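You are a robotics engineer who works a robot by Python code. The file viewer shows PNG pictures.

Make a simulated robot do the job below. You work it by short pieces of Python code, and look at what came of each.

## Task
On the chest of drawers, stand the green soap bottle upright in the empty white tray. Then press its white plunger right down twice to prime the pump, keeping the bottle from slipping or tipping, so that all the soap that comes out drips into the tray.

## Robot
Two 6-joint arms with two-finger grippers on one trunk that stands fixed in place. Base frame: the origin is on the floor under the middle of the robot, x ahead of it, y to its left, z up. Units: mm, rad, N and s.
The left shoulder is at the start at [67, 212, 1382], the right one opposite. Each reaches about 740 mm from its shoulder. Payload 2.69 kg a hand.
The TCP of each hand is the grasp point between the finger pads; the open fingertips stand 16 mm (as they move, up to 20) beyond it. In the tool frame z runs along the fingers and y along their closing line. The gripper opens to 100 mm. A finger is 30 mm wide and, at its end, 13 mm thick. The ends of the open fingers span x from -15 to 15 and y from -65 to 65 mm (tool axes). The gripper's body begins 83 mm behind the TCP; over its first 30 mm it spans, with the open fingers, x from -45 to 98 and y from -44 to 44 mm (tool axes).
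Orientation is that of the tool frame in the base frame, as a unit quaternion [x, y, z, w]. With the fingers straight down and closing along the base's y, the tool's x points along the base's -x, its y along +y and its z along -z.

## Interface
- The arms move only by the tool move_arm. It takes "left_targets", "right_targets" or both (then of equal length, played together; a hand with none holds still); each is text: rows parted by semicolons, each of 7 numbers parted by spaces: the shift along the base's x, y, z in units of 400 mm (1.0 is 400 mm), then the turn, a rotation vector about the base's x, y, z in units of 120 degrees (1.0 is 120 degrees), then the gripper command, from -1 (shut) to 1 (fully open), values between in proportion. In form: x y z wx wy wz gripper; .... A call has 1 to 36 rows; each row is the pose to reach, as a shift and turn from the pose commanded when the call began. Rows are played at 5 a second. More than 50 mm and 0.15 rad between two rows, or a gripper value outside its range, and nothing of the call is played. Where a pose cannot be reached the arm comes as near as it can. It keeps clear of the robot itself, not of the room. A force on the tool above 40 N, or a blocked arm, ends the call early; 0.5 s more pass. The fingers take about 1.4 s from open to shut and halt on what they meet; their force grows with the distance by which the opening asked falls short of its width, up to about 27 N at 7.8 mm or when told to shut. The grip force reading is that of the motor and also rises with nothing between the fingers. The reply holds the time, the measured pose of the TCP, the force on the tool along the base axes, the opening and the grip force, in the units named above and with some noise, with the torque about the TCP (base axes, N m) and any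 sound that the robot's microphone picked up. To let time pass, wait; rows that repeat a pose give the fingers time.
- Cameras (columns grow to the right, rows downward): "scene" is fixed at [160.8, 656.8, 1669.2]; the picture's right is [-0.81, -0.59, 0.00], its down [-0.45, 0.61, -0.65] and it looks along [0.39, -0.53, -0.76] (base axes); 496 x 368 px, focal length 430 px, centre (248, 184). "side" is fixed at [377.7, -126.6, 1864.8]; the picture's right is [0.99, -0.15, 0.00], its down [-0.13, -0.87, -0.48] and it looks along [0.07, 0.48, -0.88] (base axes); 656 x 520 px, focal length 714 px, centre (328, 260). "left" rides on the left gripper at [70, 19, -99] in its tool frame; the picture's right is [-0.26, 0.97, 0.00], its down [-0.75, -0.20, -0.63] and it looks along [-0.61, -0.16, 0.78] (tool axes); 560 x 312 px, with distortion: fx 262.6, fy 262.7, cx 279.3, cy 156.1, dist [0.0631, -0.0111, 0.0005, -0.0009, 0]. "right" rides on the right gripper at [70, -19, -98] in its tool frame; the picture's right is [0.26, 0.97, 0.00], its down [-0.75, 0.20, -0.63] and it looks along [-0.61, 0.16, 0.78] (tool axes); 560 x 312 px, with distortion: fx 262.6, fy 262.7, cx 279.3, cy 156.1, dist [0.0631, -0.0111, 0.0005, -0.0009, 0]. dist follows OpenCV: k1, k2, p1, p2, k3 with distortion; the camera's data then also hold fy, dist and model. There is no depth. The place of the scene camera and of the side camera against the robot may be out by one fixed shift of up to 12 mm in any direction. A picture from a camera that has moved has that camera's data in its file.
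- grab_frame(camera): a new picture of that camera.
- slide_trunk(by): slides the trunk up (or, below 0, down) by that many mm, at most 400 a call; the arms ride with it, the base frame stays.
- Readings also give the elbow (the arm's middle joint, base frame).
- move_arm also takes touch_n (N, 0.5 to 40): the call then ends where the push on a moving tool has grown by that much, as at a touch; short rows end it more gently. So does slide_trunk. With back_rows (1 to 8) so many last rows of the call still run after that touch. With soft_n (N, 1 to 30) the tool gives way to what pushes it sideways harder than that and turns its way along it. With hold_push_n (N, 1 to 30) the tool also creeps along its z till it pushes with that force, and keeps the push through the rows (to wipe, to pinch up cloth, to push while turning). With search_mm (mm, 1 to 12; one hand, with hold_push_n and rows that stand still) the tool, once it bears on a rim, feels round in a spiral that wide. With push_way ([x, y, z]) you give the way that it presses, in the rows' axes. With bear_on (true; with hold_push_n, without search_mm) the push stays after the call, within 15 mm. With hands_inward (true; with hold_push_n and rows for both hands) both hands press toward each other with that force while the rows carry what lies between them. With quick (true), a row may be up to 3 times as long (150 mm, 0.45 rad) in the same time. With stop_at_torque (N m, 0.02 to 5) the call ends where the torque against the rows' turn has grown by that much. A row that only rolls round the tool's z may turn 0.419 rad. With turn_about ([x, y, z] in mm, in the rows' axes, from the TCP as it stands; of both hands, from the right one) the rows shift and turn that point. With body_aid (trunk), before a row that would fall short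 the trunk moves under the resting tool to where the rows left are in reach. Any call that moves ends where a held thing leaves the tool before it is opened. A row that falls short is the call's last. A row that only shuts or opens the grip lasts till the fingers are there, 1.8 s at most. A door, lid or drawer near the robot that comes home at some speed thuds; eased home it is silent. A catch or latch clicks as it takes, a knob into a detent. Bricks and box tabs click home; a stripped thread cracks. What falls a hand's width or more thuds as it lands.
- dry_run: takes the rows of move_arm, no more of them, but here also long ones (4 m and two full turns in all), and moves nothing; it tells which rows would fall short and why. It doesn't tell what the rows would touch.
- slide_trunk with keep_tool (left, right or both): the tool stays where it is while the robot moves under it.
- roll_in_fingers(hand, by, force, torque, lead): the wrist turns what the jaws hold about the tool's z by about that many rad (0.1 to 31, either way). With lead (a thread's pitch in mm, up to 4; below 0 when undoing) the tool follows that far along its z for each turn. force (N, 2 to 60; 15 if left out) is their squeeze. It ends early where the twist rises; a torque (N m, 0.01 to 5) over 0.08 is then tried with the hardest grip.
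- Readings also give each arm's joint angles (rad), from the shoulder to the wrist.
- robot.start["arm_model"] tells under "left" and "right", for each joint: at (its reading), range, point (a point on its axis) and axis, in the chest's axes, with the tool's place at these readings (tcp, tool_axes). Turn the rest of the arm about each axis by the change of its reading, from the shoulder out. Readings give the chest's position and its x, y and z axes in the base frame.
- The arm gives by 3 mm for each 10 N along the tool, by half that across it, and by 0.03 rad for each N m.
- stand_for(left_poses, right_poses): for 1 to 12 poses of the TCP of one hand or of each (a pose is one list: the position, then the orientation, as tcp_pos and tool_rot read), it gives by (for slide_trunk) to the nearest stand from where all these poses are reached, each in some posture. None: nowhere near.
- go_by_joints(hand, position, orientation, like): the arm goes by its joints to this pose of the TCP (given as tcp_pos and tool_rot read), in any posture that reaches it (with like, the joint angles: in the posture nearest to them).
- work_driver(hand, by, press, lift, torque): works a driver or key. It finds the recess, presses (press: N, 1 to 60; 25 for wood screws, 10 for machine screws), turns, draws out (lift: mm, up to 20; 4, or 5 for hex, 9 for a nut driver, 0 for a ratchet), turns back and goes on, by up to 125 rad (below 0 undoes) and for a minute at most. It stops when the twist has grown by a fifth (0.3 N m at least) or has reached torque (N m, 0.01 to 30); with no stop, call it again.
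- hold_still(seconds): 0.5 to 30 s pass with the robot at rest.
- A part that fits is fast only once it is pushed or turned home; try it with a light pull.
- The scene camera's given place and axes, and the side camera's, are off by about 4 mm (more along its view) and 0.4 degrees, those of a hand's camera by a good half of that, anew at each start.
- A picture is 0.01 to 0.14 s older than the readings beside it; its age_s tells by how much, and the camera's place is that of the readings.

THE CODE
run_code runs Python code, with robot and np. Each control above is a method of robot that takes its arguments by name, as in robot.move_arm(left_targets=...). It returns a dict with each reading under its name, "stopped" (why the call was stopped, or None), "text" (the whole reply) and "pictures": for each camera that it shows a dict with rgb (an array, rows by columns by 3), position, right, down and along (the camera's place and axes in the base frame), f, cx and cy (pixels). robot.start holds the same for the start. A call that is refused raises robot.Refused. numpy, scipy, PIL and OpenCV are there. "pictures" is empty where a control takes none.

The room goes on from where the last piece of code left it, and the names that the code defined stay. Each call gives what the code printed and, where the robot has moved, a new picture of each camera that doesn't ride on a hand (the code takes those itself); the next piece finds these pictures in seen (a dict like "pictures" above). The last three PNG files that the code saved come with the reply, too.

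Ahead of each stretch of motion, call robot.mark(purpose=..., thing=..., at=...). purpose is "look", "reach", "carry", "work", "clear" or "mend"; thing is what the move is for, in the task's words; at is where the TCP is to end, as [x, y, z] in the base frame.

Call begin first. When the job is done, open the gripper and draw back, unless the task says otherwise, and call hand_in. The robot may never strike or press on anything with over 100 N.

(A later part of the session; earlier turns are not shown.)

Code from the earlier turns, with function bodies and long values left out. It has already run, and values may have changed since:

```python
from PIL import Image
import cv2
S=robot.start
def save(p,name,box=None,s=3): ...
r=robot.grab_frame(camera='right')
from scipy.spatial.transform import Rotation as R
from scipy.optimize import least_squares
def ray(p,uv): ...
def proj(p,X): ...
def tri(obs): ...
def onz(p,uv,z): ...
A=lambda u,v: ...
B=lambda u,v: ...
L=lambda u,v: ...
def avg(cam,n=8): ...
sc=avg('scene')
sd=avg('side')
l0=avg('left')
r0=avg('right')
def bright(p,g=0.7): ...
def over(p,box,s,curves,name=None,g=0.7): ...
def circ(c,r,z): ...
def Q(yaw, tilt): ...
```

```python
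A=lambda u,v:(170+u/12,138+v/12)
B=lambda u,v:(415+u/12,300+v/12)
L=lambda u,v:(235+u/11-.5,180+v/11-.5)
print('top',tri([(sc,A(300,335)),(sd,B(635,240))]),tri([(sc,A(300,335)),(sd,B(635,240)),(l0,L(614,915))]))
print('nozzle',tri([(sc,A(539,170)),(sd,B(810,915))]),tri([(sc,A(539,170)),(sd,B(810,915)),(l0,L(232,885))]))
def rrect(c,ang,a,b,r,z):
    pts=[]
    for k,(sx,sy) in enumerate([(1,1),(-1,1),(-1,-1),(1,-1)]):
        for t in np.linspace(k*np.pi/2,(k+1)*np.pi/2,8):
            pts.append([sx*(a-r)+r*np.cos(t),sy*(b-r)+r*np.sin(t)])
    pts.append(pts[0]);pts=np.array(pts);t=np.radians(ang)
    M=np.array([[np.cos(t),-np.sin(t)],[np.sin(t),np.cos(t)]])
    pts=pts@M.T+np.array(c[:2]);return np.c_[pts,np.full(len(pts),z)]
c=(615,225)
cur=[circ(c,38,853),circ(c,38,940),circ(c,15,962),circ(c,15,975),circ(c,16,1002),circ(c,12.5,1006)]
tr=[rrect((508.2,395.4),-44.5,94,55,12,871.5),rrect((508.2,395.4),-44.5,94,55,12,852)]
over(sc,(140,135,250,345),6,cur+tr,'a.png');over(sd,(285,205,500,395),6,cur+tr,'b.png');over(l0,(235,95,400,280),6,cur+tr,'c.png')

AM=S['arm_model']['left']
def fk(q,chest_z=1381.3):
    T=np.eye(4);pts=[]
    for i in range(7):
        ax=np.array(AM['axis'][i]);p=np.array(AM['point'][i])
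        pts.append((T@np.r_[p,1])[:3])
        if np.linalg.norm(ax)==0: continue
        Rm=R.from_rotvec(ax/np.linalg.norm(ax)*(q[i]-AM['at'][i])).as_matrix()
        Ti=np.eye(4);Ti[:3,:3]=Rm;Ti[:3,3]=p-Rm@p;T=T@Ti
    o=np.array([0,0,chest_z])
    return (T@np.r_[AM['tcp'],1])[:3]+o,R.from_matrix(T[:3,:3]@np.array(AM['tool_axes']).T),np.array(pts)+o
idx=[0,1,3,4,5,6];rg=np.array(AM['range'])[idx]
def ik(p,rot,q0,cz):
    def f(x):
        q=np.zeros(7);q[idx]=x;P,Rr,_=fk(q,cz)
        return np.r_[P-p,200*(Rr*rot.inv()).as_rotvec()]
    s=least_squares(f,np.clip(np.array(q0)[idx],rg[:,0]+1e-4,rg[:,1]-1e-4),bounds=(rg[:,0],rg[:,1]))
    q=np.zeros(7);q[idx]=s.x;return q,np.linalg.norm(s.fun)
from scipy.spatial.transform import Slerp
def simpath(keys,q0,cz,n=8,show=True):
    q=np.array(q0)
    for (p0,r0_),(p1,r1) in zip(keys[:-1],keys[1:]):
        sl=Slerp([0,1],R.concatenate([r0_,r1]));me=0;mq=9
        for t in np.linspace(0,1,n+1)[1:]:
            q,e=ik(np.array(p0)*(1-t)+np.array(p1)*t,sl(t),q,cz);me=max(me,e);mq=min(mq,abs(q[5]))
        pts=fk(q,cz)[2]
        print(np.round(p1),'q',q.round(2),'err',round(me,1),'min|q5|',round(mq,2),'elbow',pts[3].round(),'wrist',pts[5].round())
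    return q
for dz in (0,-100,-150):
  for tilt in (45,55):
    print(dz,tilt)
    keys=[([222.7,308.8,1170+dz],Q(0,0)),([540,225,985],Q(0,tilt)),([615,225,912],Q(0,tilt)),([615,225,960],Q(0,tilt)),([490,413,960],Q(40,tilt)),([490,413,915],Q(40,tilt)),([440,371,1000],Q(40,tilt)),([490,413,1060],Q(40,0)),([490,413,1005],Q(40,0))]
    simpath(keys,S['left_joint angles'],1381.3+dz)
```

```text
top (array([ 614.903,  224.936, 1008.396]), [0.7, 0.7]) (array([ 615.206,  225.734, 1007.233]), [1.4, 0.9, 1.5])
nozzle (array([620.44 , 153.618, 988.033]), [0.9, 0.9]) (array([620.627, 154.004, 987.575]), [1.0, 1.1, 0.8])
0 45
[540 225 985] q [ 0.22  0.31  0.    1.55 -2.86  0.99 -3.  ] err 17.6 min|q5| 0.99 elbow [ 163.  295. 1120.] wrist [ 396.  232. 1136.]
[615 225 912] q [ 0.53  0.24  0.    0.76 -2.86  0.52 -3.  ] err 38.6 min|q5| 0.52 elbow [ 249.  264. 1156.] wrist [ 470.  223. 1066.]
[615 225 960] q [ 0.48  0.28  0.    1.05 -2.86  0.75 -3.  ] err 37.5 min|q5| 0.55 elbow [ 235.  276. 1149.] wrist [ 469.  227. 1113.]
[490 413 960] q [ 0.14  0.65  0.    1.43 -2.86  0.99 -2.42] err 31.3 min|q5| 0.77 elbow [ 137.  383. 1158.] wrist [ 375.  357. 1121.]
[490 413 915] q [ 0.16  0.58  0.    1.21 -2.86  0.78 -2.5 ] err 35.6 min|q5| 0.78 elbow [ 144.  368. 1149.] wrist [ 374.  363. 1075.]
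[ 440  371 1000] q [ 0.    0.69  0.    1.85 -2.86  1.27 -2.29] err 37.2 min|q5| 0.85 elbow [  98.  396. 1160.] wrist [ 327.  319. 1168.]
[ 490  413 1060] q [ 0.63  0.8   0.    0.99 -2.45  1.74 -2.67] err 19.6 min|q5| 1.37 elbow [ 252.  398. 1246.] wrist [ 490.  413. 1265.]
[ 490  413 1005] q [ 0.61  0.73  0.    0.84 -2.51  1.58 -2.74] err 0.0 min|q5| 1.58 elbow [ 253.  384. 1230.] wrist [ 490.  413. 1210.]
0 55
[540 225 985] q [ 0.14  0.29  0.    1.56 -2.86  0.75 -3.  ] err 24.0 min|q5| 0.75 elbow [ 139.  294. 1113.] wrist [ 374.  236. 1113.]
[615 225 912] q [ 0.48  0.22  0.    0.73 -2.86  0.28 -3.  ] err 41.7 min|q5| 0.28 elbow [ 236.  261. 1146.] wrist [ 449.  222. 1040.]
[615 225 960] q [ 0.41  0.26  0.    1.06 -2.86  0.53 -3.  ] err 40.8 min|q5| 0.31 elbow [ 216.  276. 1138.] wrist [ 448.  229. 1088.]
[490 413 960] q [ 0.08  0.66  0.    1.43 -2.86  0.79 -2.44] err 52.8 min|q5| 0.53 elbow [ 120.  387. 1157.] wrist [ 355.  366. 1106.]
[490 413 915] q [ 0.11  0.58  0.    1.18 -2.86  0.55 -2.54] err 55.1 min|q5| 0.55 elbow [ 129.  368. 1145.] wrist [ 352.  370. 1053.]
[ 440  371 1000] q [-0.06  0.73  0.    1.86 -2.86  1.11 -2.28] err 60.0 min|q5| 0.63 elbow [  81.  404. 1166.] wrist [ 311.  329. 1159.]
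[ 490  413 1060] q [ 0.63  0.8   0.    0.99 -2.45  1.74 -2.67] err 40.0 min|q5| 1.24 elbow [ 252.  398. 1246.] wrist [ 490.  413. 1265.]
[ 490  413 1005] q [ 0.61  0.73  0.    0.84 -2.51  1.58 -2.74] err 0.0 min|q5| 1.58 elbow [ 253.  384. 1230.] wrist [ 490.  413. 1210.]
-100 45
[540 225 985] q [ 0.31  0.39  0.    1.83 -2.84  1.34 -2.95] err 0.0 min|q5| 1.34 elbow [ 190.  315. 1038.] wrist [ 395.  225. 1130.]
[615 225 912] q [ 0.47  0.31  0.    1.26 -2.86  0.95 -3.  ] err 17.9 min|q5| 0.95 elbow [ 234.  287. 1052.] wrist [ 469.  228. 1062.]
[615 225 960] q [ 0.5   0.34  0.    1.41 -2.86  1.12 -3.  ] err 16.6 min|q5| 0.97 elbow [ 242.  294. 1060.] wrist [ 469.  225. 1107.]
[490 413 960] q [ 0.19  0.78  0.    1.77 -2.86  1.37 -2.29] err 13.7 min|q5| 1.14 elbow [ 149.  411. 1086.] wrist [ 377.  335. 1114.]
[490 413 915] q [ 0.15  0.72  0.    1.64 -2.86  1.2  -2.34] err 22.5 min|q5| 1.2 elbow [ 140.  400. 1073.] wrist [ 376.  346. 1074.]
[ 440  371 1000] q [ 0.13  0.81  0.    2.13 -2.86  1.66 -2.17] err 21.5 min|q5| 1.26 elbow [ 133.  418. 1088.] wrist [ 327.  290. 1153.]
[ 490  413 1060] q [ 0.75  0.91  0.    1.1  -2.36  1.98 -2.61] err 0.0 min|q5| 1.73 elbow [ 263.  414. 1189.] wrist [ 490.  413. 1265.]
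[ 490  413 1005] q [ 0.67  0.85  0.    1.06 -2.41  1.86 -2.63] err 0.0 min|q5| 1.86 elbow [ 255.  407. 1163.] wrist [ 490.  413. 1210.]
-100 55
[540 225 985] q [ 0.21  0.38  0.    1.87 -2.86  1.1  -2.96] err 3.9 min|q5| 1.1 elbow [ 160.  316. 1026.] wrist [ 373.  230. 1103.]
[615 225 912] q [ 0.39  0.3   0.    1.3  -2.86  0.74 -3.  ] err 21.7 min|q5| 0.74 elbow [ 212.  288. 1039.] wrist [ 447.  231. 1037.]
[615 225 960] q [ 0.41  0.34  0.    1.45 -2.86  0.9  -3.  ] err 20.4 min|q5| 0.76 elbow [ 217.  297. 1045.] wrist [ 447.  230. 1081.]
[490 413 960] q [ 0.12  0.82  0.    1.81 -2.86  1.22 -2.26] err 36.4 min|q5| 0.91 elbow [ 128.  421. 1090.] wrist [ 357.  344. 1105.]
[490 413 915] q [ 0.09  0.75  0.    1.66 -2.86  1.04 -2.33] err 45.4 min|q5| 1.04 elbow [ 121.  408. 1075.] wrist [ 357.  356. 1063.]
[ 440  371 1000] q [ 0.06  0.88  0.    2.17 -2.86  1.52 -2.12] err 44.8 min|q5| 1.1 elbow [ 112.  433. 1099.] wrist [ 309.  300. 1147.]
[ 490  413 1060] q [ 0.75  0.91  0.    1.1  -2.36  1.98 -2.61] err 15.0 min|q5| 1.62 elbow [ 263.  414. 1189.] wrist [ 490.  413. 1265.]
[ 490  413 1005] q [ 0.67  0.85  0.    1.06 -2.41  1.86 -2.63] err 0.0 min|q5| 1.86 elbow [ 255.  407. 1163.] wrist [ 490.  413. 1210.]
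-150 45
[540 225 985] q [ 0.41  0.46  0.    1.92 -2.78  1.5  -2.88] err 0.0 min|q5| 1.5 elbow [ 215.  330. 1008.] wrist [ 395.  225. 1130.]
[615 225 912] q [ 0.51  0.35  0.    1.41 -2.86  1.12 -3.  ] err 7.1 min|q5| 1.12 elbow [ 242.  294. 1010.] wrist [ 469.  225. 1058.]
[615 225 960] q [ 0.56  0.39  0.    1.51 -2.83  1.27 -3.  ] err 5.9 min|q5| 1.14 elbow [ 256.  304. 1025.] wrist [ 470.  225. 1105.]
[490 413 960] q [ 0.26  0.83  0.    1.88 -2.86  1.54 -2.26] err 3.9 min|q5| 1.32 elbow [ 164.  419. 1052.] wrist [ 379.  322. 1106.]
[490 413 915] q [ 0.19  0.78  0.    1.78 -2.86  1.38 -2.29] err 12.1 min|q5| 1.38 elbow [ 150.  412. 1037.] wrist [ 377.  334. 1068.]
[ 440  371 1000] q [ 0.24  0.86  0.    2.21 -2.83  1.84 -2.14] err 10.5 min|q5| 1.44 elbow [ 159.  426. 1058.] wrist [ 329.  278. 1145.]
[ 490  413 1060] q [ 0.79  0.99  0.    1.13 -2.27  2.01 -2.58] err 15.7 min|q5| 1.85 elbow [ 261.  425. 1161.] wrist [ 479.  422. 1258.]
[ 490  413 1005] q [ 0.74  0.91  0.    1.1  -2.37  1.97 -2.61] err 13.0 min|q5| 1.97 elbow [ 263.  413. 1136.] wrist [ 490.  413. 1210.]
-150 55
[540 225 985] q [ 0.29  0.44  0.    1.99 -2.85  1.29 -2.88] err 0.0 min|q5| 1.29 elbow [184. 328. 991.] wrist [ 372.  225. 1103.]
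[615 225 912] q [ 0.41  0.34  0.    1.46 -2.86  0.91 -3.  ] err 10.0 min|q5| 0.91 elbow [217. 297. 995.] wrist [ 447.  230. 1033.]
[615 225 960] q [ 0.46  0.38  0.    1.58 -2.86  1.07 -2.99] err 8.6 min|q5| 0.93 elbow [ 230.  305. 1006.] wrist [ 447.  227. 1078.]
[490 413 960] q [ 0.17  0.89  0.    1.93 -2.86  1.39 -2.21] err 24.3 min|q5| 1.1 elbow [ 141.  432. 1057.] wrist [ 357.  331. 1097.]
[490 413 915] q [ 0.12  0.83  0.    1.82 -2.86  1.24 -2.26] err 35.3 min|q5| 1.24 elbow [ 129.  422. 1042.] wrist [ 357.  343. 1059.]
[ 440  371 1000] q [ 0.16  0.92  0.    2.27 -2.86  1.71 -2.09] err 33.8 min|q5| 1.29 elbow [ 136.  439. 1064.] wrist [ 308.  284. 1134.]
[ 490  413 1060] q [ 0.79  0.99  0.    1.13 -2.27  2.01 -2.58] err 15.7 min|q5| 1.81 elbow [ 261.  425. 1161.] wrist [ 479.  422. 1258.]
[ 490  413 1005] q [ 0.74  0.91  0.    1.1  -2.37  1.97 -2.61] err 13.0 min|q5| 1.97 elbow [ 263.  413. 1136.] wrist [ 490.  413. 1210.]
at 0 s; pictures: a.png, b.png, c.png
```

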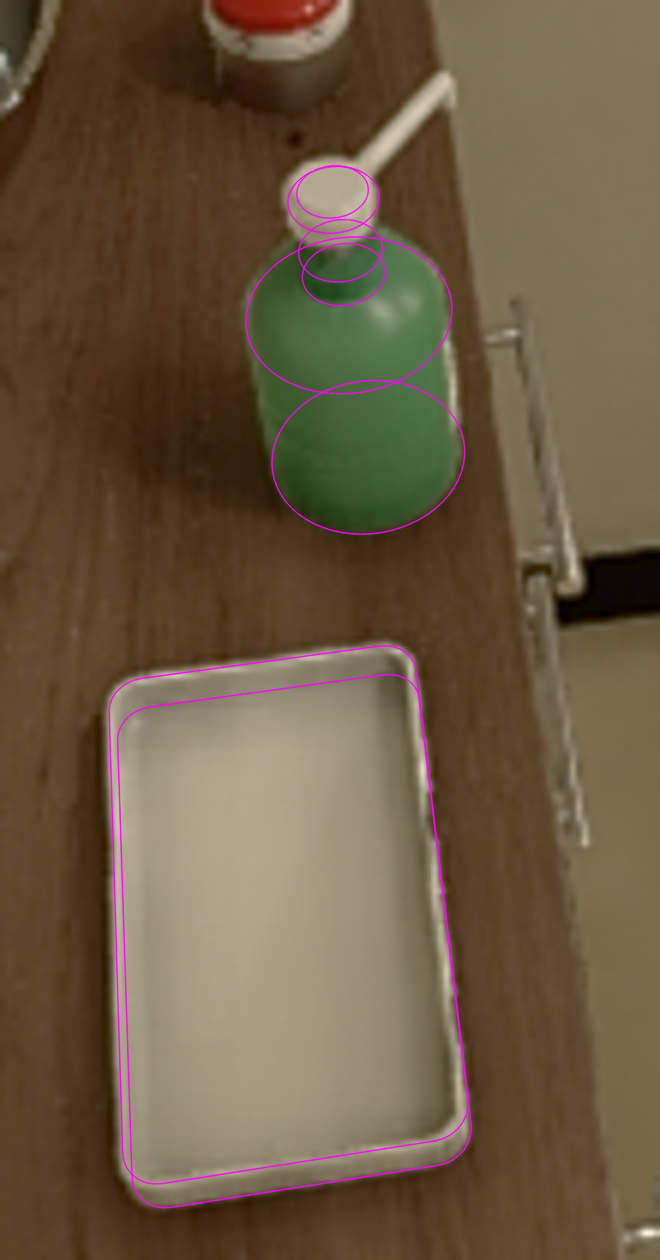

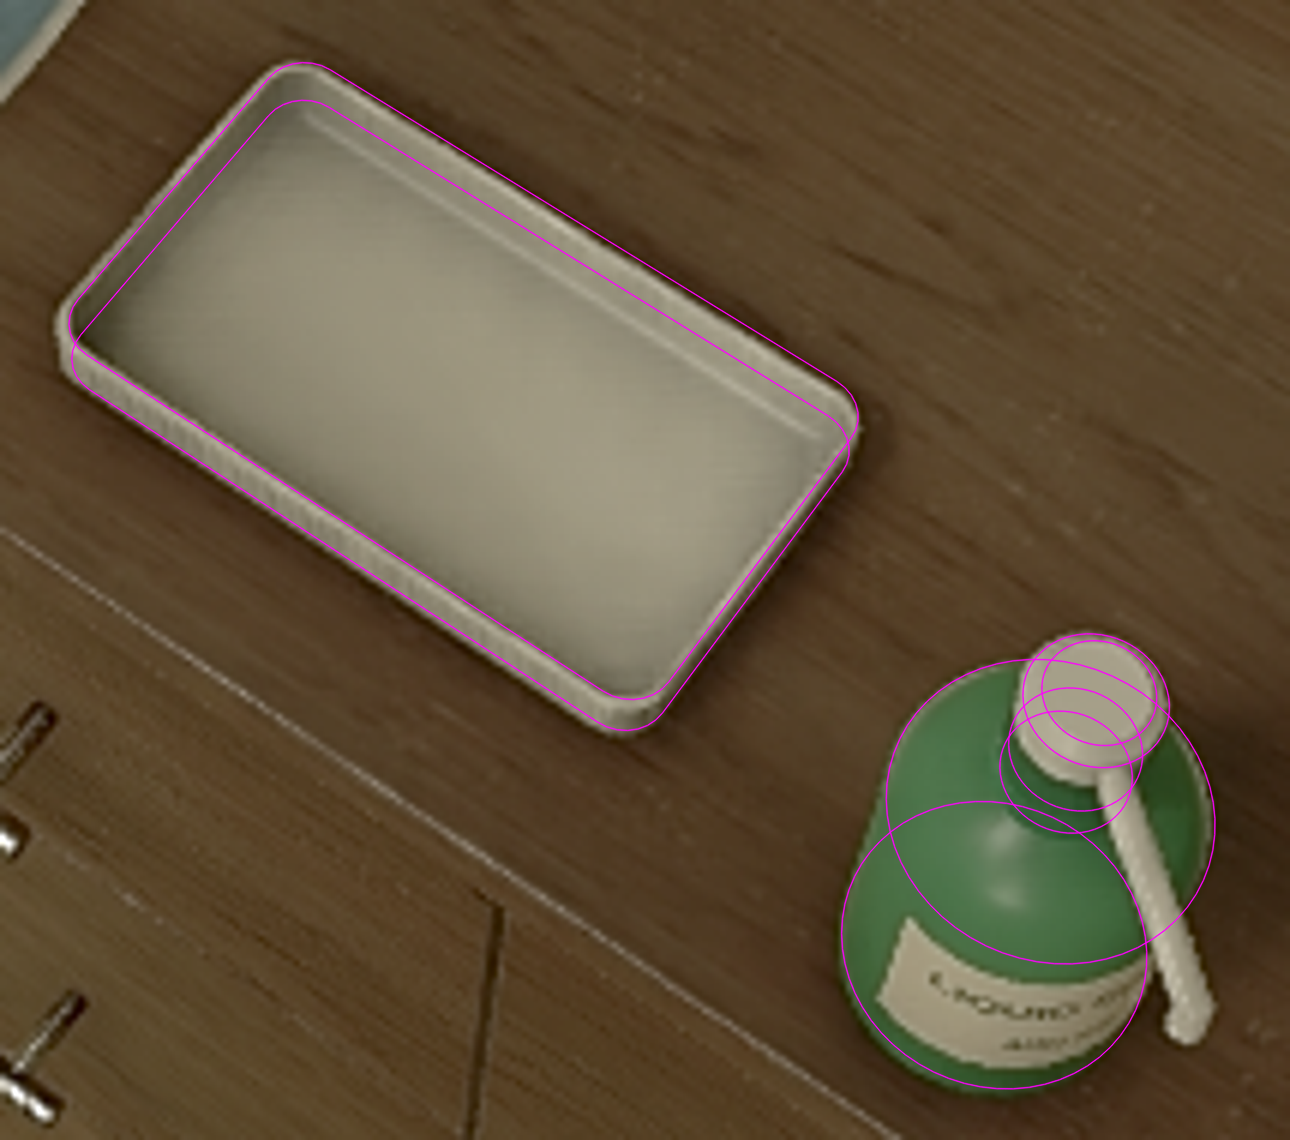

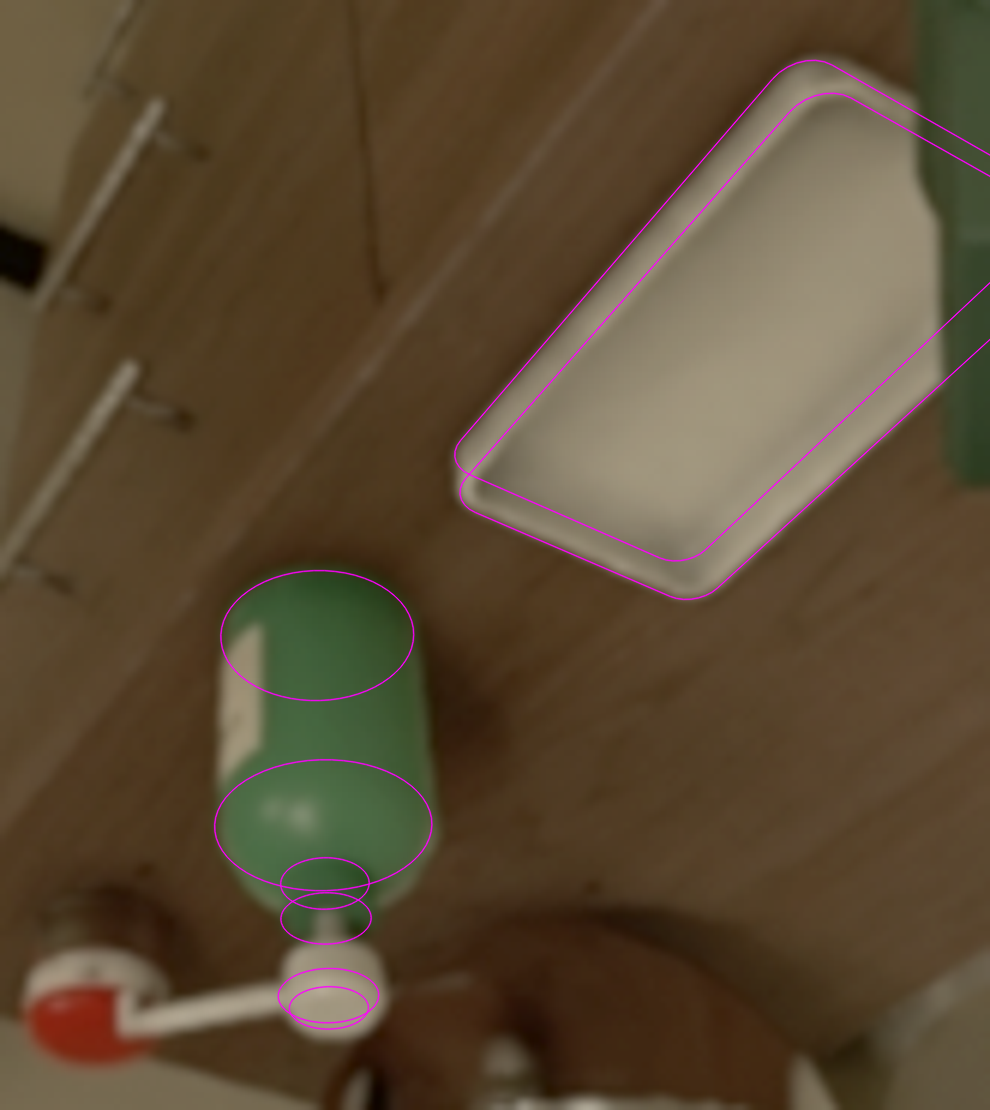

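```python
def marg(q): 
    x=np.array(q)[idx];return np.min(np.minimum(x-rg[:,0],rg[:,1]-x))
qs=[0.4,0.4,0,1.4,-2.7,1.2,-2.7]
res=[]
for dz in (-50,-100,-130,-160,-200,-250):
  for tilt in (25,30,35,40,45,55):
    for yaw in (-20,-15,-10,-5,0,5,10):
        cz=1381.3+dz;ms=[];es=[]
        for p,y in [([615,225,915],yaw),([615,225,960],yaw),([490,413,960],yaw+38),([490,413,915],yaw+38)]:
            q,e=ik(np.array(p),Q(y,tilt),qs,cz);ms.append(marg(q));es.append(e)
        if max(es)<1: res.append((round(min(ms),3),dz,tilt,yaw,np.round(ms,2)))
res.sort(key=lambda x:-x[0])
for r in res[:40]:print(r)
print('other branch')
qs2=[0.4,0.4,0,1.4,0.3,-1.2,0.2]
for dz in (0,-50,-80,-100):
    print(dz);tilt=45
    keys=[([540,225,985],Q(0,tilt)),([540,225,985],Q(0,tilt)),([615,225,912],Q(0,tilt)),([615,225,960],Q(0,tilt)),([490,413,960],Q(40,tilt)),([490,413,915],Q(40,tilt)),([440,371,1000],Q(40,tilt)),([490,413,1050],Q(40,0)),([490,413,1005],Q(40,0))]
    simpath(keys,qs2,1381.3+dz)
```

```text
(np.float64(0.065), -250, 30, 5, array([0.07, 0.1 , 0.11, 0.2 ]))
(np.float64(0.062), -250, 25, 5, array([0.06, 0.08, 0.08, 0.17]))
(np.float64(0.048), -250, 45, 0, array([0.05, 0.08, 0.25, 0.15]))
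(np.float64(0.045), -250, 35, 5, array([0.04, 0.09, 0.14, 0.23]))
(np.float64(0.04), -200, 25, 5, array([0.04, 0.06, 0.18, 0.28]))
(np.float64(0.035), -250, 40, 0, array([0.03, 0.06, 0.24, 0.23]))
(np.float64(0.029), -250, 25, 10, array([0.03, 0.06, 0.04, 0.13]))
(np.float64(0.024), -200, 30, 5, array([0.02, 0.06, 0.21, 0.22]))
(np.float64(0.019), -250, 35, 0, array([0.02, 0.04, 0.21, 0.3 ]))
(np.float64(0.019), -250, 40, 5, array([0.02, 0.06, 0.16, 0.16]))
(np.float64(0.015), -160, 25, 5, array([0.01, 0.04, 0.27, 0.22]))
(np.float64(0.008), -200, 45, 0, array([0.01, 0.04, 0.13, 0.03]))
(np.float64(0.003), -250, 30, 10, array([0.  , 0.04, 0.05, 0.15]))
(np.float64(0.0), -130, 25, 5, array([0.  , 0.02, 0.25, 0.17]))
(np.float64(0.0), -160, 30, 5, array([0.  , 0.03, 0.23, 0.15]))
(np.float64(0.0), -200, 35, 5, array([0.  , 0.04, 0.23, 0.14]))
(np.float64(0.0), -200, 40, 0, array([0.  , 0.03, 0.22, 0.12]))
(np.float64(0.0), -250, 30, 0, array([0.  , 0.02, 0.17, 0.26]))
other branch
0
[540 225 985] q [ 0.21 -0.08  0.    1.57 -0.13 -0.99  0.07] err 0.0 min|q5| 0.99 elbow [ 157.  185. 1106.] wrist [ 395.  225. 1130.]
[615 225 912] q [ 0.55  0.01  0.    0.71 -0.16 -0.46  0.29] err 0.0 min|q5| 0.46 elbow [ 247.  197. 1149.] wrist [ 470.  225. 1057.]
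[615 225 960] q [ 0.48  0.    0.    1.05 -0.11 -0.74  0.2 ] err 0.0 min|q5| 0.5 elbow [ 231.  199. 1138.] wrist [ 470.  225. 1105.]
[490 413 960] q [ 0.15  0.21  0.    1.39 -0.38 -0.98  0.9 ] err 0.0 min|q5| 0.77 elbow [ 143.  269. 1107.] wrist [ 379.  320. 1105.]
[490 413 915] q [ 0.17  0.19  0.    1.16 -0.47 -0.79  1.02] err 0.0 min|q5| 0.79 elbow [ 150.  263. 1108.] wrist [ 379.  320. 1060.]
[ 440  371 1000] q [ 0.    0.06  0.    1.78 -0.46 -1.19  0.76] err 0.0 min|q5| 0.85 elbow [  98.  230. 1094.] wrist [ 329.  278. 1145.]
[ 490  413 1050] q [ 0.59  0.57  0.    1.29  0.55 -1.9   0.72] err 0.0 min|q5| 1.35 elbow [ 258.  347. 1202.] wrist [ 490.  413. 1255.]
[ 490  413 1005] q [ 0.58  0.51  0.    1.15  0.48 -1.75  0.66] err 0.0 min|q5| 1.75 elbow [ 257.  335. 1192.] wrist [ 490.  413. 1210.]
-50
[540 225 985] q [ 0.25 -0.08  0.    1.74 -0.12 -1.19  0.06] err 0.0 min|q5| 1.19 elbow [ 166.  184. 1059.] wrist [ 395.  225. 1130.]
[615 225 912] q [ 0.48  0.    0.    1.06 -0.1  -0.75  0.2 ] err 0.0 min|q5| 0.75 elbow [ 230.  199. 1088.] wrist [ 470.  225. 1057.]
[615 225 960] q [ 0.47  0.01  0.    1.28 -0.08 -0.96  0.17] err 0.0 min|q5| 0.77 elbow [ 229.  201. 1087.] wrist [ 470.  225. 1105.]
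[490 413 960] q [ 0.16  0.24  0.    1.6  -0.31 -1.18  0.81] err 0.0 min|q5| 0.99 elbow [ 145.  277. 1060.] wrist [ 379.  320. 1105.]
[490 413 915] q [ 0.15  0.21  0.    1.42 -0.37 -1.    0.89] err 0.0 min|q5| 1.0 elbow [ 143.  269. 1057.] wrist [ 379.  320. 1060.]
[ 440  371 1000] q [ 0.05  0.09  0.    1.95 -0.42 -1.39  0.68] err 0.0 min|q5| 1.05 elbow [ 113.  236. 1047.] wrist [ 329.  278. 1145.]
[ 490  413 1050] q [ 0.62  0.64  0.    1.4   0.65 -2.01  0.79] err 6.3 min|q5| 1.55 elbow [ 262.  363. 1168.] wrist [ 489.  417. 1252.]
[ 490  413 1005] q [ 0.59  0.57  0.    1.3   0.56 -1.91  0.73] err 3.4 min|q5| 1.91 elbow [ 258.  349. 1153.] wrist [ 490.  413. 1210.]
-80
[540 225 985] q [ 0.28 -0.08  0.    1.83 -0.12 -1.31  0.06] err 0.0 min|q5| 1.31 elbow [ 176.  185. 1033.] wrist [ 395.  225. 1130.]
[615 225 912] q [ 0.47  0.    0.    1.21 -0.09 -0.88  0.18] err 0.0 min|q5| 0.88 elbow [ 228.  200. 1057.] wrist [ 470.  225. 1057.]
[615 225 960] q [ 0.49  0.01  0.    1.39 -0.07 -1.08  0.16] err 0.0 min|q5| 0.91 elbow [ 232.  202. 1059.] wrist [ 470.  225. 1105.]
[490 413 960] q [ 0.18  0.26  0.    1.71 -0.27 -1.3   0.78] err 0.0 min|q5| 1.11 elbow [ 151.  284. 1033.] wrist [ 379.  320. 1105.]
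[490 413 915] q [ 0.15  0.23  0.    1.54 -0.33 -1.12  0.84] err 0.0 min|q5| 1.12 elbow [ 144.  274. 1029.] wrist [ 379.  320. 1060.]
[ 440  371 1000] q [ 0.1   0.11  0.    2.04 -0.39 -1.52  0.64] err 0.0 min|q5| 1.17 elbow [ 126.  243. 1019.] wrist [ 329.  278. 1145.]
[ 490  413 1050] q [ 0.62  0.71  0.    1.47  0.76 -2.01  0.84] err 20.5 min|q5| 1.68 elbow [ 256.  380. 1149.] wrist [ 479.  427. 1246.]
[ 490  413 1005] q [ 0.62  0.61  0.    1.37  0.61 -2.    0.77] err 18.0 min|q5| 2.0 elbow [ 262.  357. 1133.] wrist [ 490.  413. 1210.]
-100
[540 225 985] q [ 0.31 -0.07  0.    1.88 -0.12 -1.39  0.06] err 0.0 min|q5| 1.39 elbow [ 184.  186. 1016.] wrist [ 395.  225. 1130.]
[615 225 912] q [ 0.48  0.01  0.    1.29 -0.08 -0.97  0.17] err 0.0 min|q5| 0.97 elbow [ 229.  201. 1037.] wrist [ 470.  225. 1057.]
[615 225 960] q [ 0.5   0.02  0.    1.45 -0.06 -1.15  0.16] err 0.0 min|q5| 0.99 elbow [ 236.  203. 1041.] wrist [ 470.  225. 1105.]
[490 413 960] q [ 0.19  0.28  0.    1.77 -0.25 -1.38  0.76] err 0.0 min|q5| 1.18 elbow [ 156.  289. 1016.] wrist [ 379.  320. 1105.]
[490 413 915] q [ 0.16  0.24  0.    1.62 -0.3  -1.2   0.81] err 0.0 min|q5| 1.2 elbow [ 146.  278. 1010.] wrist [ 379.  320. 1060.]
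[ 440  371 1000] q [ 0.13  0.13  0.    2.09 -0.38 -1.61  0.63] err 0.0 min|q5| 1.25 elbow [ 137.  248. 1002.] wrist [ 329.  278. 1145.]
[ 490  413 1050] q [ 0.6   0.78  0.    1.54  0.86 -2.01  0.9 ] err 28.1 min|q5| 1.76 elbow [ 248.  395. 1137.] wrist [ 470.  433. 1244.]
[ 490  413 1005] q [ 0.63  0.65  0.    1.41  0.66 -2.01  0.79] err 26.1 min|q5| 2.01 elbow [ 261.  365. 1120.] wrist [ 488.  419. 1205.]
at 0 s; pictures: none, as the robot has not moved
```

```python
YG=-10;TI=45
G=np.array([615,225.5,915.]);RG=Q(YG,TI);zt=RG.apply([0,0,1])
PRE=G-150*zt
q1,e=ik(PRE,RG,qs2,1381.3);print(PRE,q1,e)
q0=np.array(S['left_joint angles'])
for t in np.linspace(0,1,16):
    P,Rr,pts=fk(q0*(1-t)+q1*t)
    a=np.array(S['left_tcp_pos']);d=(PRE-a)/np.linalg.norm(PRE-a)
    print(round(t,2),P.round(),'z',Rr.apply([0,0,1]).round(2),'cam',(P+Rr.apply([98,19,-99])).round(),'elb',pts[3].round(),'wr',pts[5].round(),'off',np.linalg.norm(np.cross(P-a,d)).round())
keys=[(PRE,RG),(G,RG),(G+[0,0,45],RG),([490,413,960],Q(31,TI)),([490,413,918],Q(31,TI)),([440,383,1000],Q(31,TI-10)),([470,401,1050],Q(31,15)),([490,413,1050],Q(31,0)),([490,413,1005],Q(31,0))]
simpath(keys,q1,1381.3)
print(robot.stand_for(left_poses=[[float(x) for x in [*p,*r.as_quat()]] for p,r in keys])['text'])
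```

```text
[ 510.545  243.918 1021.066] [ 0.133  0.047  0.     1.862  0.144 -1.209 -0.117] 4.486576354260148e-13
0.0 [ 222.  308. 1171.] z [-0.  0. -1.] cam [ 124.  328. 1270.] elb [  89.  494. 1439.] wr [ 222.  308. 1376.] off 1.0
0.07 [ 247.  254. 1179.] z [ 0.08 -0.29 -0.95] cam [ 139.  278. 1266.] elb [  85.  499. 1406.] wr [ 230.  314. 1374.] off 54.0
0.13 [ 276.  209. 1204.] z [ 0.19 -0.55 -0.82] cam [ 163.  233. 1283.] elb [  83.  500. 1374.] wr [ 238.  321. 1372.] off 107.0
0.2 [ 309.  180. 1242.] z [ 0.31 -0.73 -0.61] cam [ 193.  203. 1317.] elb [  82.  498. 1341.] wr [ 247.  329. 1367.] off 157.0
0.27 [ 344.  169. 1286.] z [ 0.43 -0.82 -0.37] cam [ 228.  194. 1360.] elb [  82.  491. 1309.] wr [ 255.  337. 1361.] off 203.0
0.33 [ 379.  177. 1328.] z [ 0.56 -0.82 -0.12] cam [ 265.  209. 1403.] elb [  83.  481. 1277.] wr [ 264.  345. 1352.] off 242.0
0.4 [ 412.  203. 1362.] z [ 0.68 -0.73  0.1 ] cam [ 301.  246. 1436.] elb [  86.  467. 1247.] wr [ 273.  352. 1341.] off 272.0
0.47 [ 443.  242. 1380.] z [ 0.78 -0.57  0.26] cam [ 334.  298. 1449.] elb [  90.  450. 1219.] wr [ 283.  358. 1327.] off 292.0
0.53 [ 471.  288. 1380.] z [ 0.87 -0.36  0.34] cam [ 363.  358. 1438.] elb [  95.  430. 1193.] wr [ 292.  362. 1311.] off 300.0
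0.6 [ 494.  331. 1358.] z [ 0.93 -0.15  0.33] cam [ 387.  412. 1400.] elb [ 100.  406. 1170.] wr [ 303.  362. 1292.] off 297.0
0.67 [ 513.  366. 1317.] z [0.97 0.03 0.23] cam [ 403.  451. 1340.] elb [ 106.  380. 1149.] wr [ 313.  359. 1271.] off 280.0
0.73 [ 526.  384. 1261.] z [0.99 0.16 0.06] cam [ 412.  466. 1265.] elb [ 113.  352. 1132.] wr [ 324.  351. 1249.] off 250.0
0.8 [ 534.  381. 1196.] z [ 0.97  0.21 -0.15] cam [ 414.  455. 1187.] elb [ 119.  322. 1118.] wr [ 336.  339. 1227.] off 207.0
0.87 [ 534.  356. 1129.] z [ 0.91  0.17 -0.37] cam [ 408.  417. 1114.] elb [ 126.  290. 1109.] wr [ 347.  321. 1205.] off 149.0
0.93 [ 527.  309. 1069.] z [ 0.82  0.05 -0.56] cam [ 396.  358. 1057.] elb [ 131.  257. 1102.] wr [ 358.  298. 1184.] off 79.0
1.0 [ 511.  244. 1021.] z [ 0.7  -0.12 -0.71] cam [ 377.  287. 1022.] elb [ 137.  224. 1100.] wr [ 368.  269. 1166.] off 0.0
[615. 226. 915.] q [ 0.54  0.06  0.    0.81  0.2  -0.55 -0.14] err 0.0 min|q5| 0.55 elbow [ 247.  213. 1148.] wrist [ 472.  251. 1060.]
[615. 226. 960.] q [ 0.48  0.06  0.    1.1   0.16 -0.78 -0.1 ] err 0.0 min|q5| 0.58 elbow [ 232.  217. 1139.] wrist [ 472.  251. 1105.]
[490 413 960] q [ 0.11  0.25  0.    1.46 -0.23 -0.91  0.71] err 0.0 min|q5| 0.8 elbow [ 130.  282. 1107.] wrist [ 366.  338. 1105.]
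[490 413 918] q [ 0.13  0.23  0.    1.24 -0.31 -0.73  0.79] err 0.0 min|q5| 0.73 elbow [ 137.  275. 1107.] wrist [ 366.  338. 1063.]
[ 440  383 1000] q [ 0.04  0.24  0.    1.85 -0.09 -1.37  0.6 ] err 0.0 min|q5| 0.82 elbow [ 109.  280. 1103.] wrist [ 339.  322. 1168.]
[ 470  401 1050] q [ 0.35  0.51  0.    1.71  0.38 -1.82  0.67] err 0.0 min|q5| 1.45 elbow [ 198.  345. 1157.] wrist [ 425.  374. 1248.]
[ 490  413 1050] q [ 0.59  0.57  0.    1.29  0.55 -1.9   0.56] err 0.0 min|q5| 1.84 elbow [ 258.  347. 1202.] wrist [ 490.  413. 1255.]
[ 490  413 1005] q [ 0.58  0.51  0.    1.15  0.48 -1.75  0.5 ] err 0.0 min|q5| 1.75 elbow [ 257.  335. 1192.] wrist [ 490.  413. 1210.]
by: -100.0
at 0 s; pictures: scene, side
```

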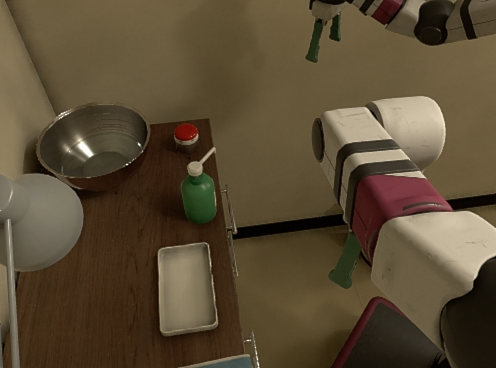

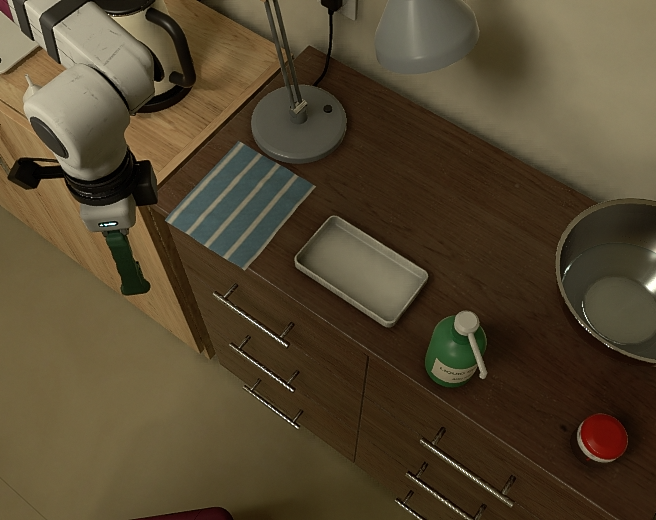

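```python
FL=R.from_euler('z',180,degrees=True)
Q2=lambda y,t:Q(y,t)*FL
qs3=[0.4,0.4,0,1.4,-2.4,1.0,-0.5]
res=[]
for dz in (0,-50,-80,-100):
  for tilt in (50,55,60,70):
    for yaw in (-60,-50,-40,-35,-30,-25,-20,-10):
        cz=1381.3+dz;ms=[];es=[];qq=[]
        for p,y in [([615,225,918],yaw),([615,225,960],yaw),([490,413,960],yaw+38),([490,413,918],yaw+38)]:
            q,e=ik(np.array(p),Q2(y,tilt),qs3,cz);ms.append(marg(q));es.append(e);qq.append(q)
        if max(es)<1: res.append((round(min(ms),3),dz,tilt,yaw,qq[0].round(2),qq[3].round(2)))
res.sort(key=lambda x:-x[0])
for r in res[:45]:print(r)
for p,r in keys:
    print(p,robot.stand_for(left_poses=[[float(x) for x in [*p,*r.as_quat()]]])['text'])
```

```text
(np.float64(0.698), -100, 50, -40, array([ 0.58,  0.43,  0.  ,  0.73, -1.89,  0.9 , -1.25]), array([ 0.  ,  0.82,  0.  ,  1.39, -2.08,  0.59, -0.31]))
(np.float64(0.67), -100, 55, -40, array([ 0.55,  0.42,  0.  ,  0.7 , -1.74,  0.86, -1.39]), array([-0.03,  0.78,  0.  ,  1.36, -1.98,  0.47, -0.44]))
(np.float64(0.629), -100, 70, -35, array([ 0.47,  0.33,  0.  ,  0.66, -1.28,  0.72, -1.8 ]), array([-0.1 ,  0.54,  0.  ,  1.3 , -1.22,  0.12, -1.4 ]))
(np.float64(0.628), -100, 60, -40, array([ 0.54,  0.4 ,  0.  ,  0.66, -1.58,  0.83, -1.54]), array([-0.06,  0.73,  0.  ,  1.32, -1.79,  0.35, -0.68]))
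(np.float64(0.59), -80, 60, -35, array([ 0.51,  0.36,  0.  ,  0.65, -1.57,  0.72, -1.55]), array([-0.05,  0.69,  0.  ,  1.31, -2.02,  0.3 , -0.46]))
(np.float64(0.584), -80, 50, -40, array([ 0.6 ,  0.41,  0.  ,  0.62, -1.83,  0.86, -1.37]), array([ 0.01,  0.76,  0.  ,  1.31, -2.04,  0.55, -0.41]))
(np.float64(0.573), -100, 50, -35, array([ 0.54,  0.42,  0.  ,  0.83, -1.97,  0.85, -1.1 ]), array([ 0.  ,  0.82,  0.  ,  1.46, -2.28,  0.62, -0.05]))
(np.float64(0.572), -80, 50, -35, array([ 0.55,  0.4 ,  0.  ,  0.73, -1.91,  0.8 , -1.21]), array([ 0.01,  0.77,  0.  ,  1.38, -2.25,  0.57, -0.15]))
(np.float64(0.568), -80, 55, -35, array([ 0.52,  0.38,  0.  ,  0.7 , -1.75,  0.75, -1.37]), array([-0.03,  0.74,  0.  ,  1.36, -2.19,  0.44, -0.24]))
(np.float64(0.551), -100, 55, -35, array([ 0.51,  0.41,  0.  ,  0.81, -1.82,  0.79, -1.24]), array([-0.03,  0.79,  0.  ,  1.44, -2.25,  0.49, -0.11]))
(np.float64(0.548), -80, 55, -40, array([ 0.58,  0.39,  0.  ,  0.58, -1.67,  0.82, -1.52]), array([-0.02,  0.72,  0.  ,  1.28, -1.9 ,  0.43, -0.59]))
(np.float64(0.535), -100, 60, -35, array([ 0.49,  0.39,  0.  ,  0.77, -1.66,  0.74, -1.41]), array([-0.06,  0.75,  0.  ,  1.41, -2.17,  0.35, -0.23]))
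(np.float64(0.494), -80, 60, -40, array([ 0.57,  0.37,  0.  ,  0.53, -1.5 ,  0.81, -1.69]), array([-0.05,  0.66,  0.  ,  1.24, -1.65,  0.32, -0.9 ]))
(np.float64(0.494), -100, 70, -40, array([ 0.53,  0.35,  0.  ,  0.53, -1.24,  0.84, -1.89]), array([-0.09,  0.55,  0.  ,  1.26, -1.05,  0.22, -1.58]))
(np.float64(0.49), -50, 50, -35, array([ 0.59,  0.36,  0.  ,  0.52, -1.78,  0.73, -1.43]), array([ 0.02,  0.69,  0.  ,  1.25, -2.18,  0.49, -0.32]))
(np.float64(0.484), -80, 70, -35, array([ 0.51,  0.31,  0.  ,  0.52, -1.18,  0.74, -1.96]), array([-0.08,  0.46,  0.  ,  1.24, -0.93,  0.12, -1.75]))
(np.float64(0.448), -50, 55, -35, array([ 0.57,  0.34,  0.  ,  0.48, -1.59,  0.7 , -1.62]), array([-0.01,  0.65,  0.  ,  1.21, -2.02,  0.35, -0.51]))
(np.float64(0.435), -100, 50, -50, array([ 0.7 ,  0.44,  0.  ,  0.47, -1.76,  1.02, -1.56]), array([ 0.02,  0.81,  0.  ,  1.25, -1.73,  0.63, -0.78]))
(np.float64(0.403), -80, 50, -30, array([ 0.51,  0.39,  0.  ,  0.82, -2.01,  0.75, -1.05]), array([ 0.01,  0.76,  0.  ,  1.45, -2.46,  0.62,  0.1 ]))
(np.float64(0.399), -50, 50, -30, array([ 0.54,  0.35,  0.  ,  0.63, -1.88,  0.67, -1.26]), array([ 0.02,  0.69,  0.  ,  1.32, -2.42,  0.52, -0.03]))
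(np.float64(0.398), -100, 50, -30, array([ 0.51,  0.41,  0.  ,  0.92, -2.07,  0.81, -0.94]), array([ 0.01,  0.81,  0.  ,  1.52, -2.46,  0.68,  0.17]))
(np.float64(0.383), -50, 60, -35, array([ 0.57,  0.31,  0.  ,  0.42, -1.38,  0.7 , -1.83]), array([-0.03,  0.57,  0.  ,  1.15, -1.66,  0.23, -0.94]))
(np.float64(0.378), -100, 55, -50, array([ 0.69,  0.43,  0.  ,  0.41, -1.62,  1.01, -1.69]), array([-0.01,  0.77,  0.  ,  1.23, -1.57,  0.54, -0.96]))
(np.float64(0.368), -50, 55, -30, array([ 0.52,  0.32,  0.  ,  0.6 , -1.68,  0.62, -1.46]), array([-0.01,  0.66,  0.  ,  1.3 , -2.38,  0.39, -0.09]))
(np.float64(0.352), -100, 55, -30, array([ 0.47,  0.4 ,  0.  ,  0.9 , -1.93,  0.73, -1.08]), array([-0.03,  0.79,  0.  ,  1.52, -2.5 ,  0.56,  0.18]))
(np.float64(0.35), -80, 55, -30, array([ 0.48,  0.37,  0.  ,  0.79, -1.85,  0.68, -1.21]), array([-0.02,  0.74,  0.  ,  1.44, -2.48,  0.49,  0.09]))
(np.float64(0.346), -50, 50, -40, array([ 0.65,  0.37,  0.  ,  0.38, -1.69,  0.79, -1.6 ]), array([ 0.02,  0.69,  0.  ,  1.18, -1.95,  0.49, -0.61]))
(np.float64(0.342), -50, 60, -30, array([ 0.51,  0.3 ,  0.  ,  0.55, -1.45,  0.6 , -1.69]), array([-0.03,  0.62,  0.  ,  1.24, -2.22,  0.23, -0.29]))
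(np.float64(0.3), -80, 70, -40, array([ 0.6 ,  0.33,  0.  ,  0.34, -1.14,  0.87, -2.07]), array([-0.07,  0.5 ,  0.  ,  1.19, -0.89,  0.23, -1.8 ]))
(np.float64(0.291), -100, 60, -50, array([ 0.7 ,  0.42,  0.  ,  0.33, -1.48,  1.01, -1.84]), array([-0.03,  0.72,  0.  ,  1.2 , -1.37,  0.48, -1.2 ]))
(np.float64(0.287), -80, 60, -30, array([ 0.46,  0.34,  0.  ,  0.75, -1.65,  0.63, -1.42]), array([-0.05,  0.71,  0.  ,  1.42, -2.48,  0.36,  0.07]))
(np.float64(0.283), -50, 55, -40, array([ 0.65,  0.35,  0.  ,  0.32, -1.51,  0.78, -1.79]), array([-0.  ,  0.64,  0.  ,  1.14, -1.73,  0.38, -0.87]))
(np.float64(0.275), -100, 60, -30, array([ 0.45,  0.37,  0.  ,  0.86, -1.75,  0.66, -1.27]), array([-0.06,  0.76,  0.  ,  1.51, -2.54,  0.43,  0.19]))
(np.float64(0.255), -80, 50, -50, array([ 0.75,  0.42,  0.  ,  0.29, -1.69,  0.98, -1.71]), array([ 0.03,  0.76,  0.  ,  1.18, -1.69,  0.61, -0.88]))
(np.float64(0.24), -100, 50, -25, array([ 0.48,  0.4 ,  0.  ,  0.99, -2.19,  0.78, -0.77]), array([ 0.01,  0.79,  0.  ,  1.58, -2.62,  0.75,  0.35]))
(np.float64(0.235), -50, 50, -25, array([ 0.51,  0.34,  0.  ,  0.72, -2.  ,  0.62, -1.08]), array([ 0.02,  0.68,  0.  ,  1.39, -2.63,  0.59,  0.22]))
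(np.float64(0.231), -80, 50, -25, array([ 0.48,  0.38,  0.  ,  0.9 , -2.13,  0.72, -0.88]), array([ 0.02,  0.74,  0.  ,  1.51, -2.63,  0.69,  0.3 ]))
(np.float64(0.198), 0, 50, -25, array([ 0.64,  0.25,  0.  ,  0.23, -1.47,  0.47, -1.74]), array([ 0.06,  0.58,  0.  ,  1.13, -2.53,  0.39, -0.01]))
(np.float64(0.165), -100, 55, -25, array([ 0.44,  0.38,  0.  ,  0.98, -2.05,  0.68, -0.91]), array([-0.02,  0.77,  0.  ,  1.59, -2.7 ,  0.65,  0.4 ]))
(np.float64(0.164), -50, 60, -40, array([ 0.67,  0.33,  0.  ,  0.2 , -1.3 ,  0.81, -2.  ]), array([-0.02,  0.57,  0.  ,  1.1 , -1.4 ,  0.3 , -1.25]))
(np.float64(0.163), -50, 55, -25, array([ 0.48,  0.31,  0.  ,  0.69, -1.79,  0.55, -1.29]), array([-0.01,  0.66,  0.  ,  1.39, -2.68,  0.47,  0.25]))
(np.float64(0.163), -80, 55, -25, array([ 0.45,  0.36,  0.  ,  0.87, -1.97,  0.63, -1.04]), array([-0.02,  0.72,  0.  ,  1.52, -2.7 ,  0.58,  0.35]))
(np.float64(0.149), -80, 55, -50, array([ 0.76,  0.41,  0.  ,  0.18, -1.53,  0.98, -1.88]), array([ 0.  ,  0.72,  0.  ,  1.15, -1.52,  0.53, -1.09]))
(np.float64(0.119), 0, 55, -25, array([ 0.65,  0.21,  0.  ,  0.15, -1.15,  0.49, -2.06]), array([ 0.04,  0.55,  0.  ,  1.08, -2.46,  0.24, -0.1 ]))
(np.float64(0.108), -100, 50, -20, array([ 0.46,  0.39,  0.  ,  1.07, -2.32,  0.76, -0.6 ]), array([ 0.03,  0.76,  0.  ,  1.63, -2.75,  0.84,  0.5 ]))
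[ 510.545  243.918 1021.066] by: 0.0
[615.  225.5 915. ] by: -200.0
[615.  225.5 960. ] by: -200.0
[490, 413, 960] by: 0.0
[490, 413, 918] by: -100.0
[440, 383, 1000] by: 0.0
[470, 401, 1050] by: 0.0
[490, 413, 1050] by: -100.0
[490, 413, 1005] by: -100.0
at 0 s; pictures: scene, side
```

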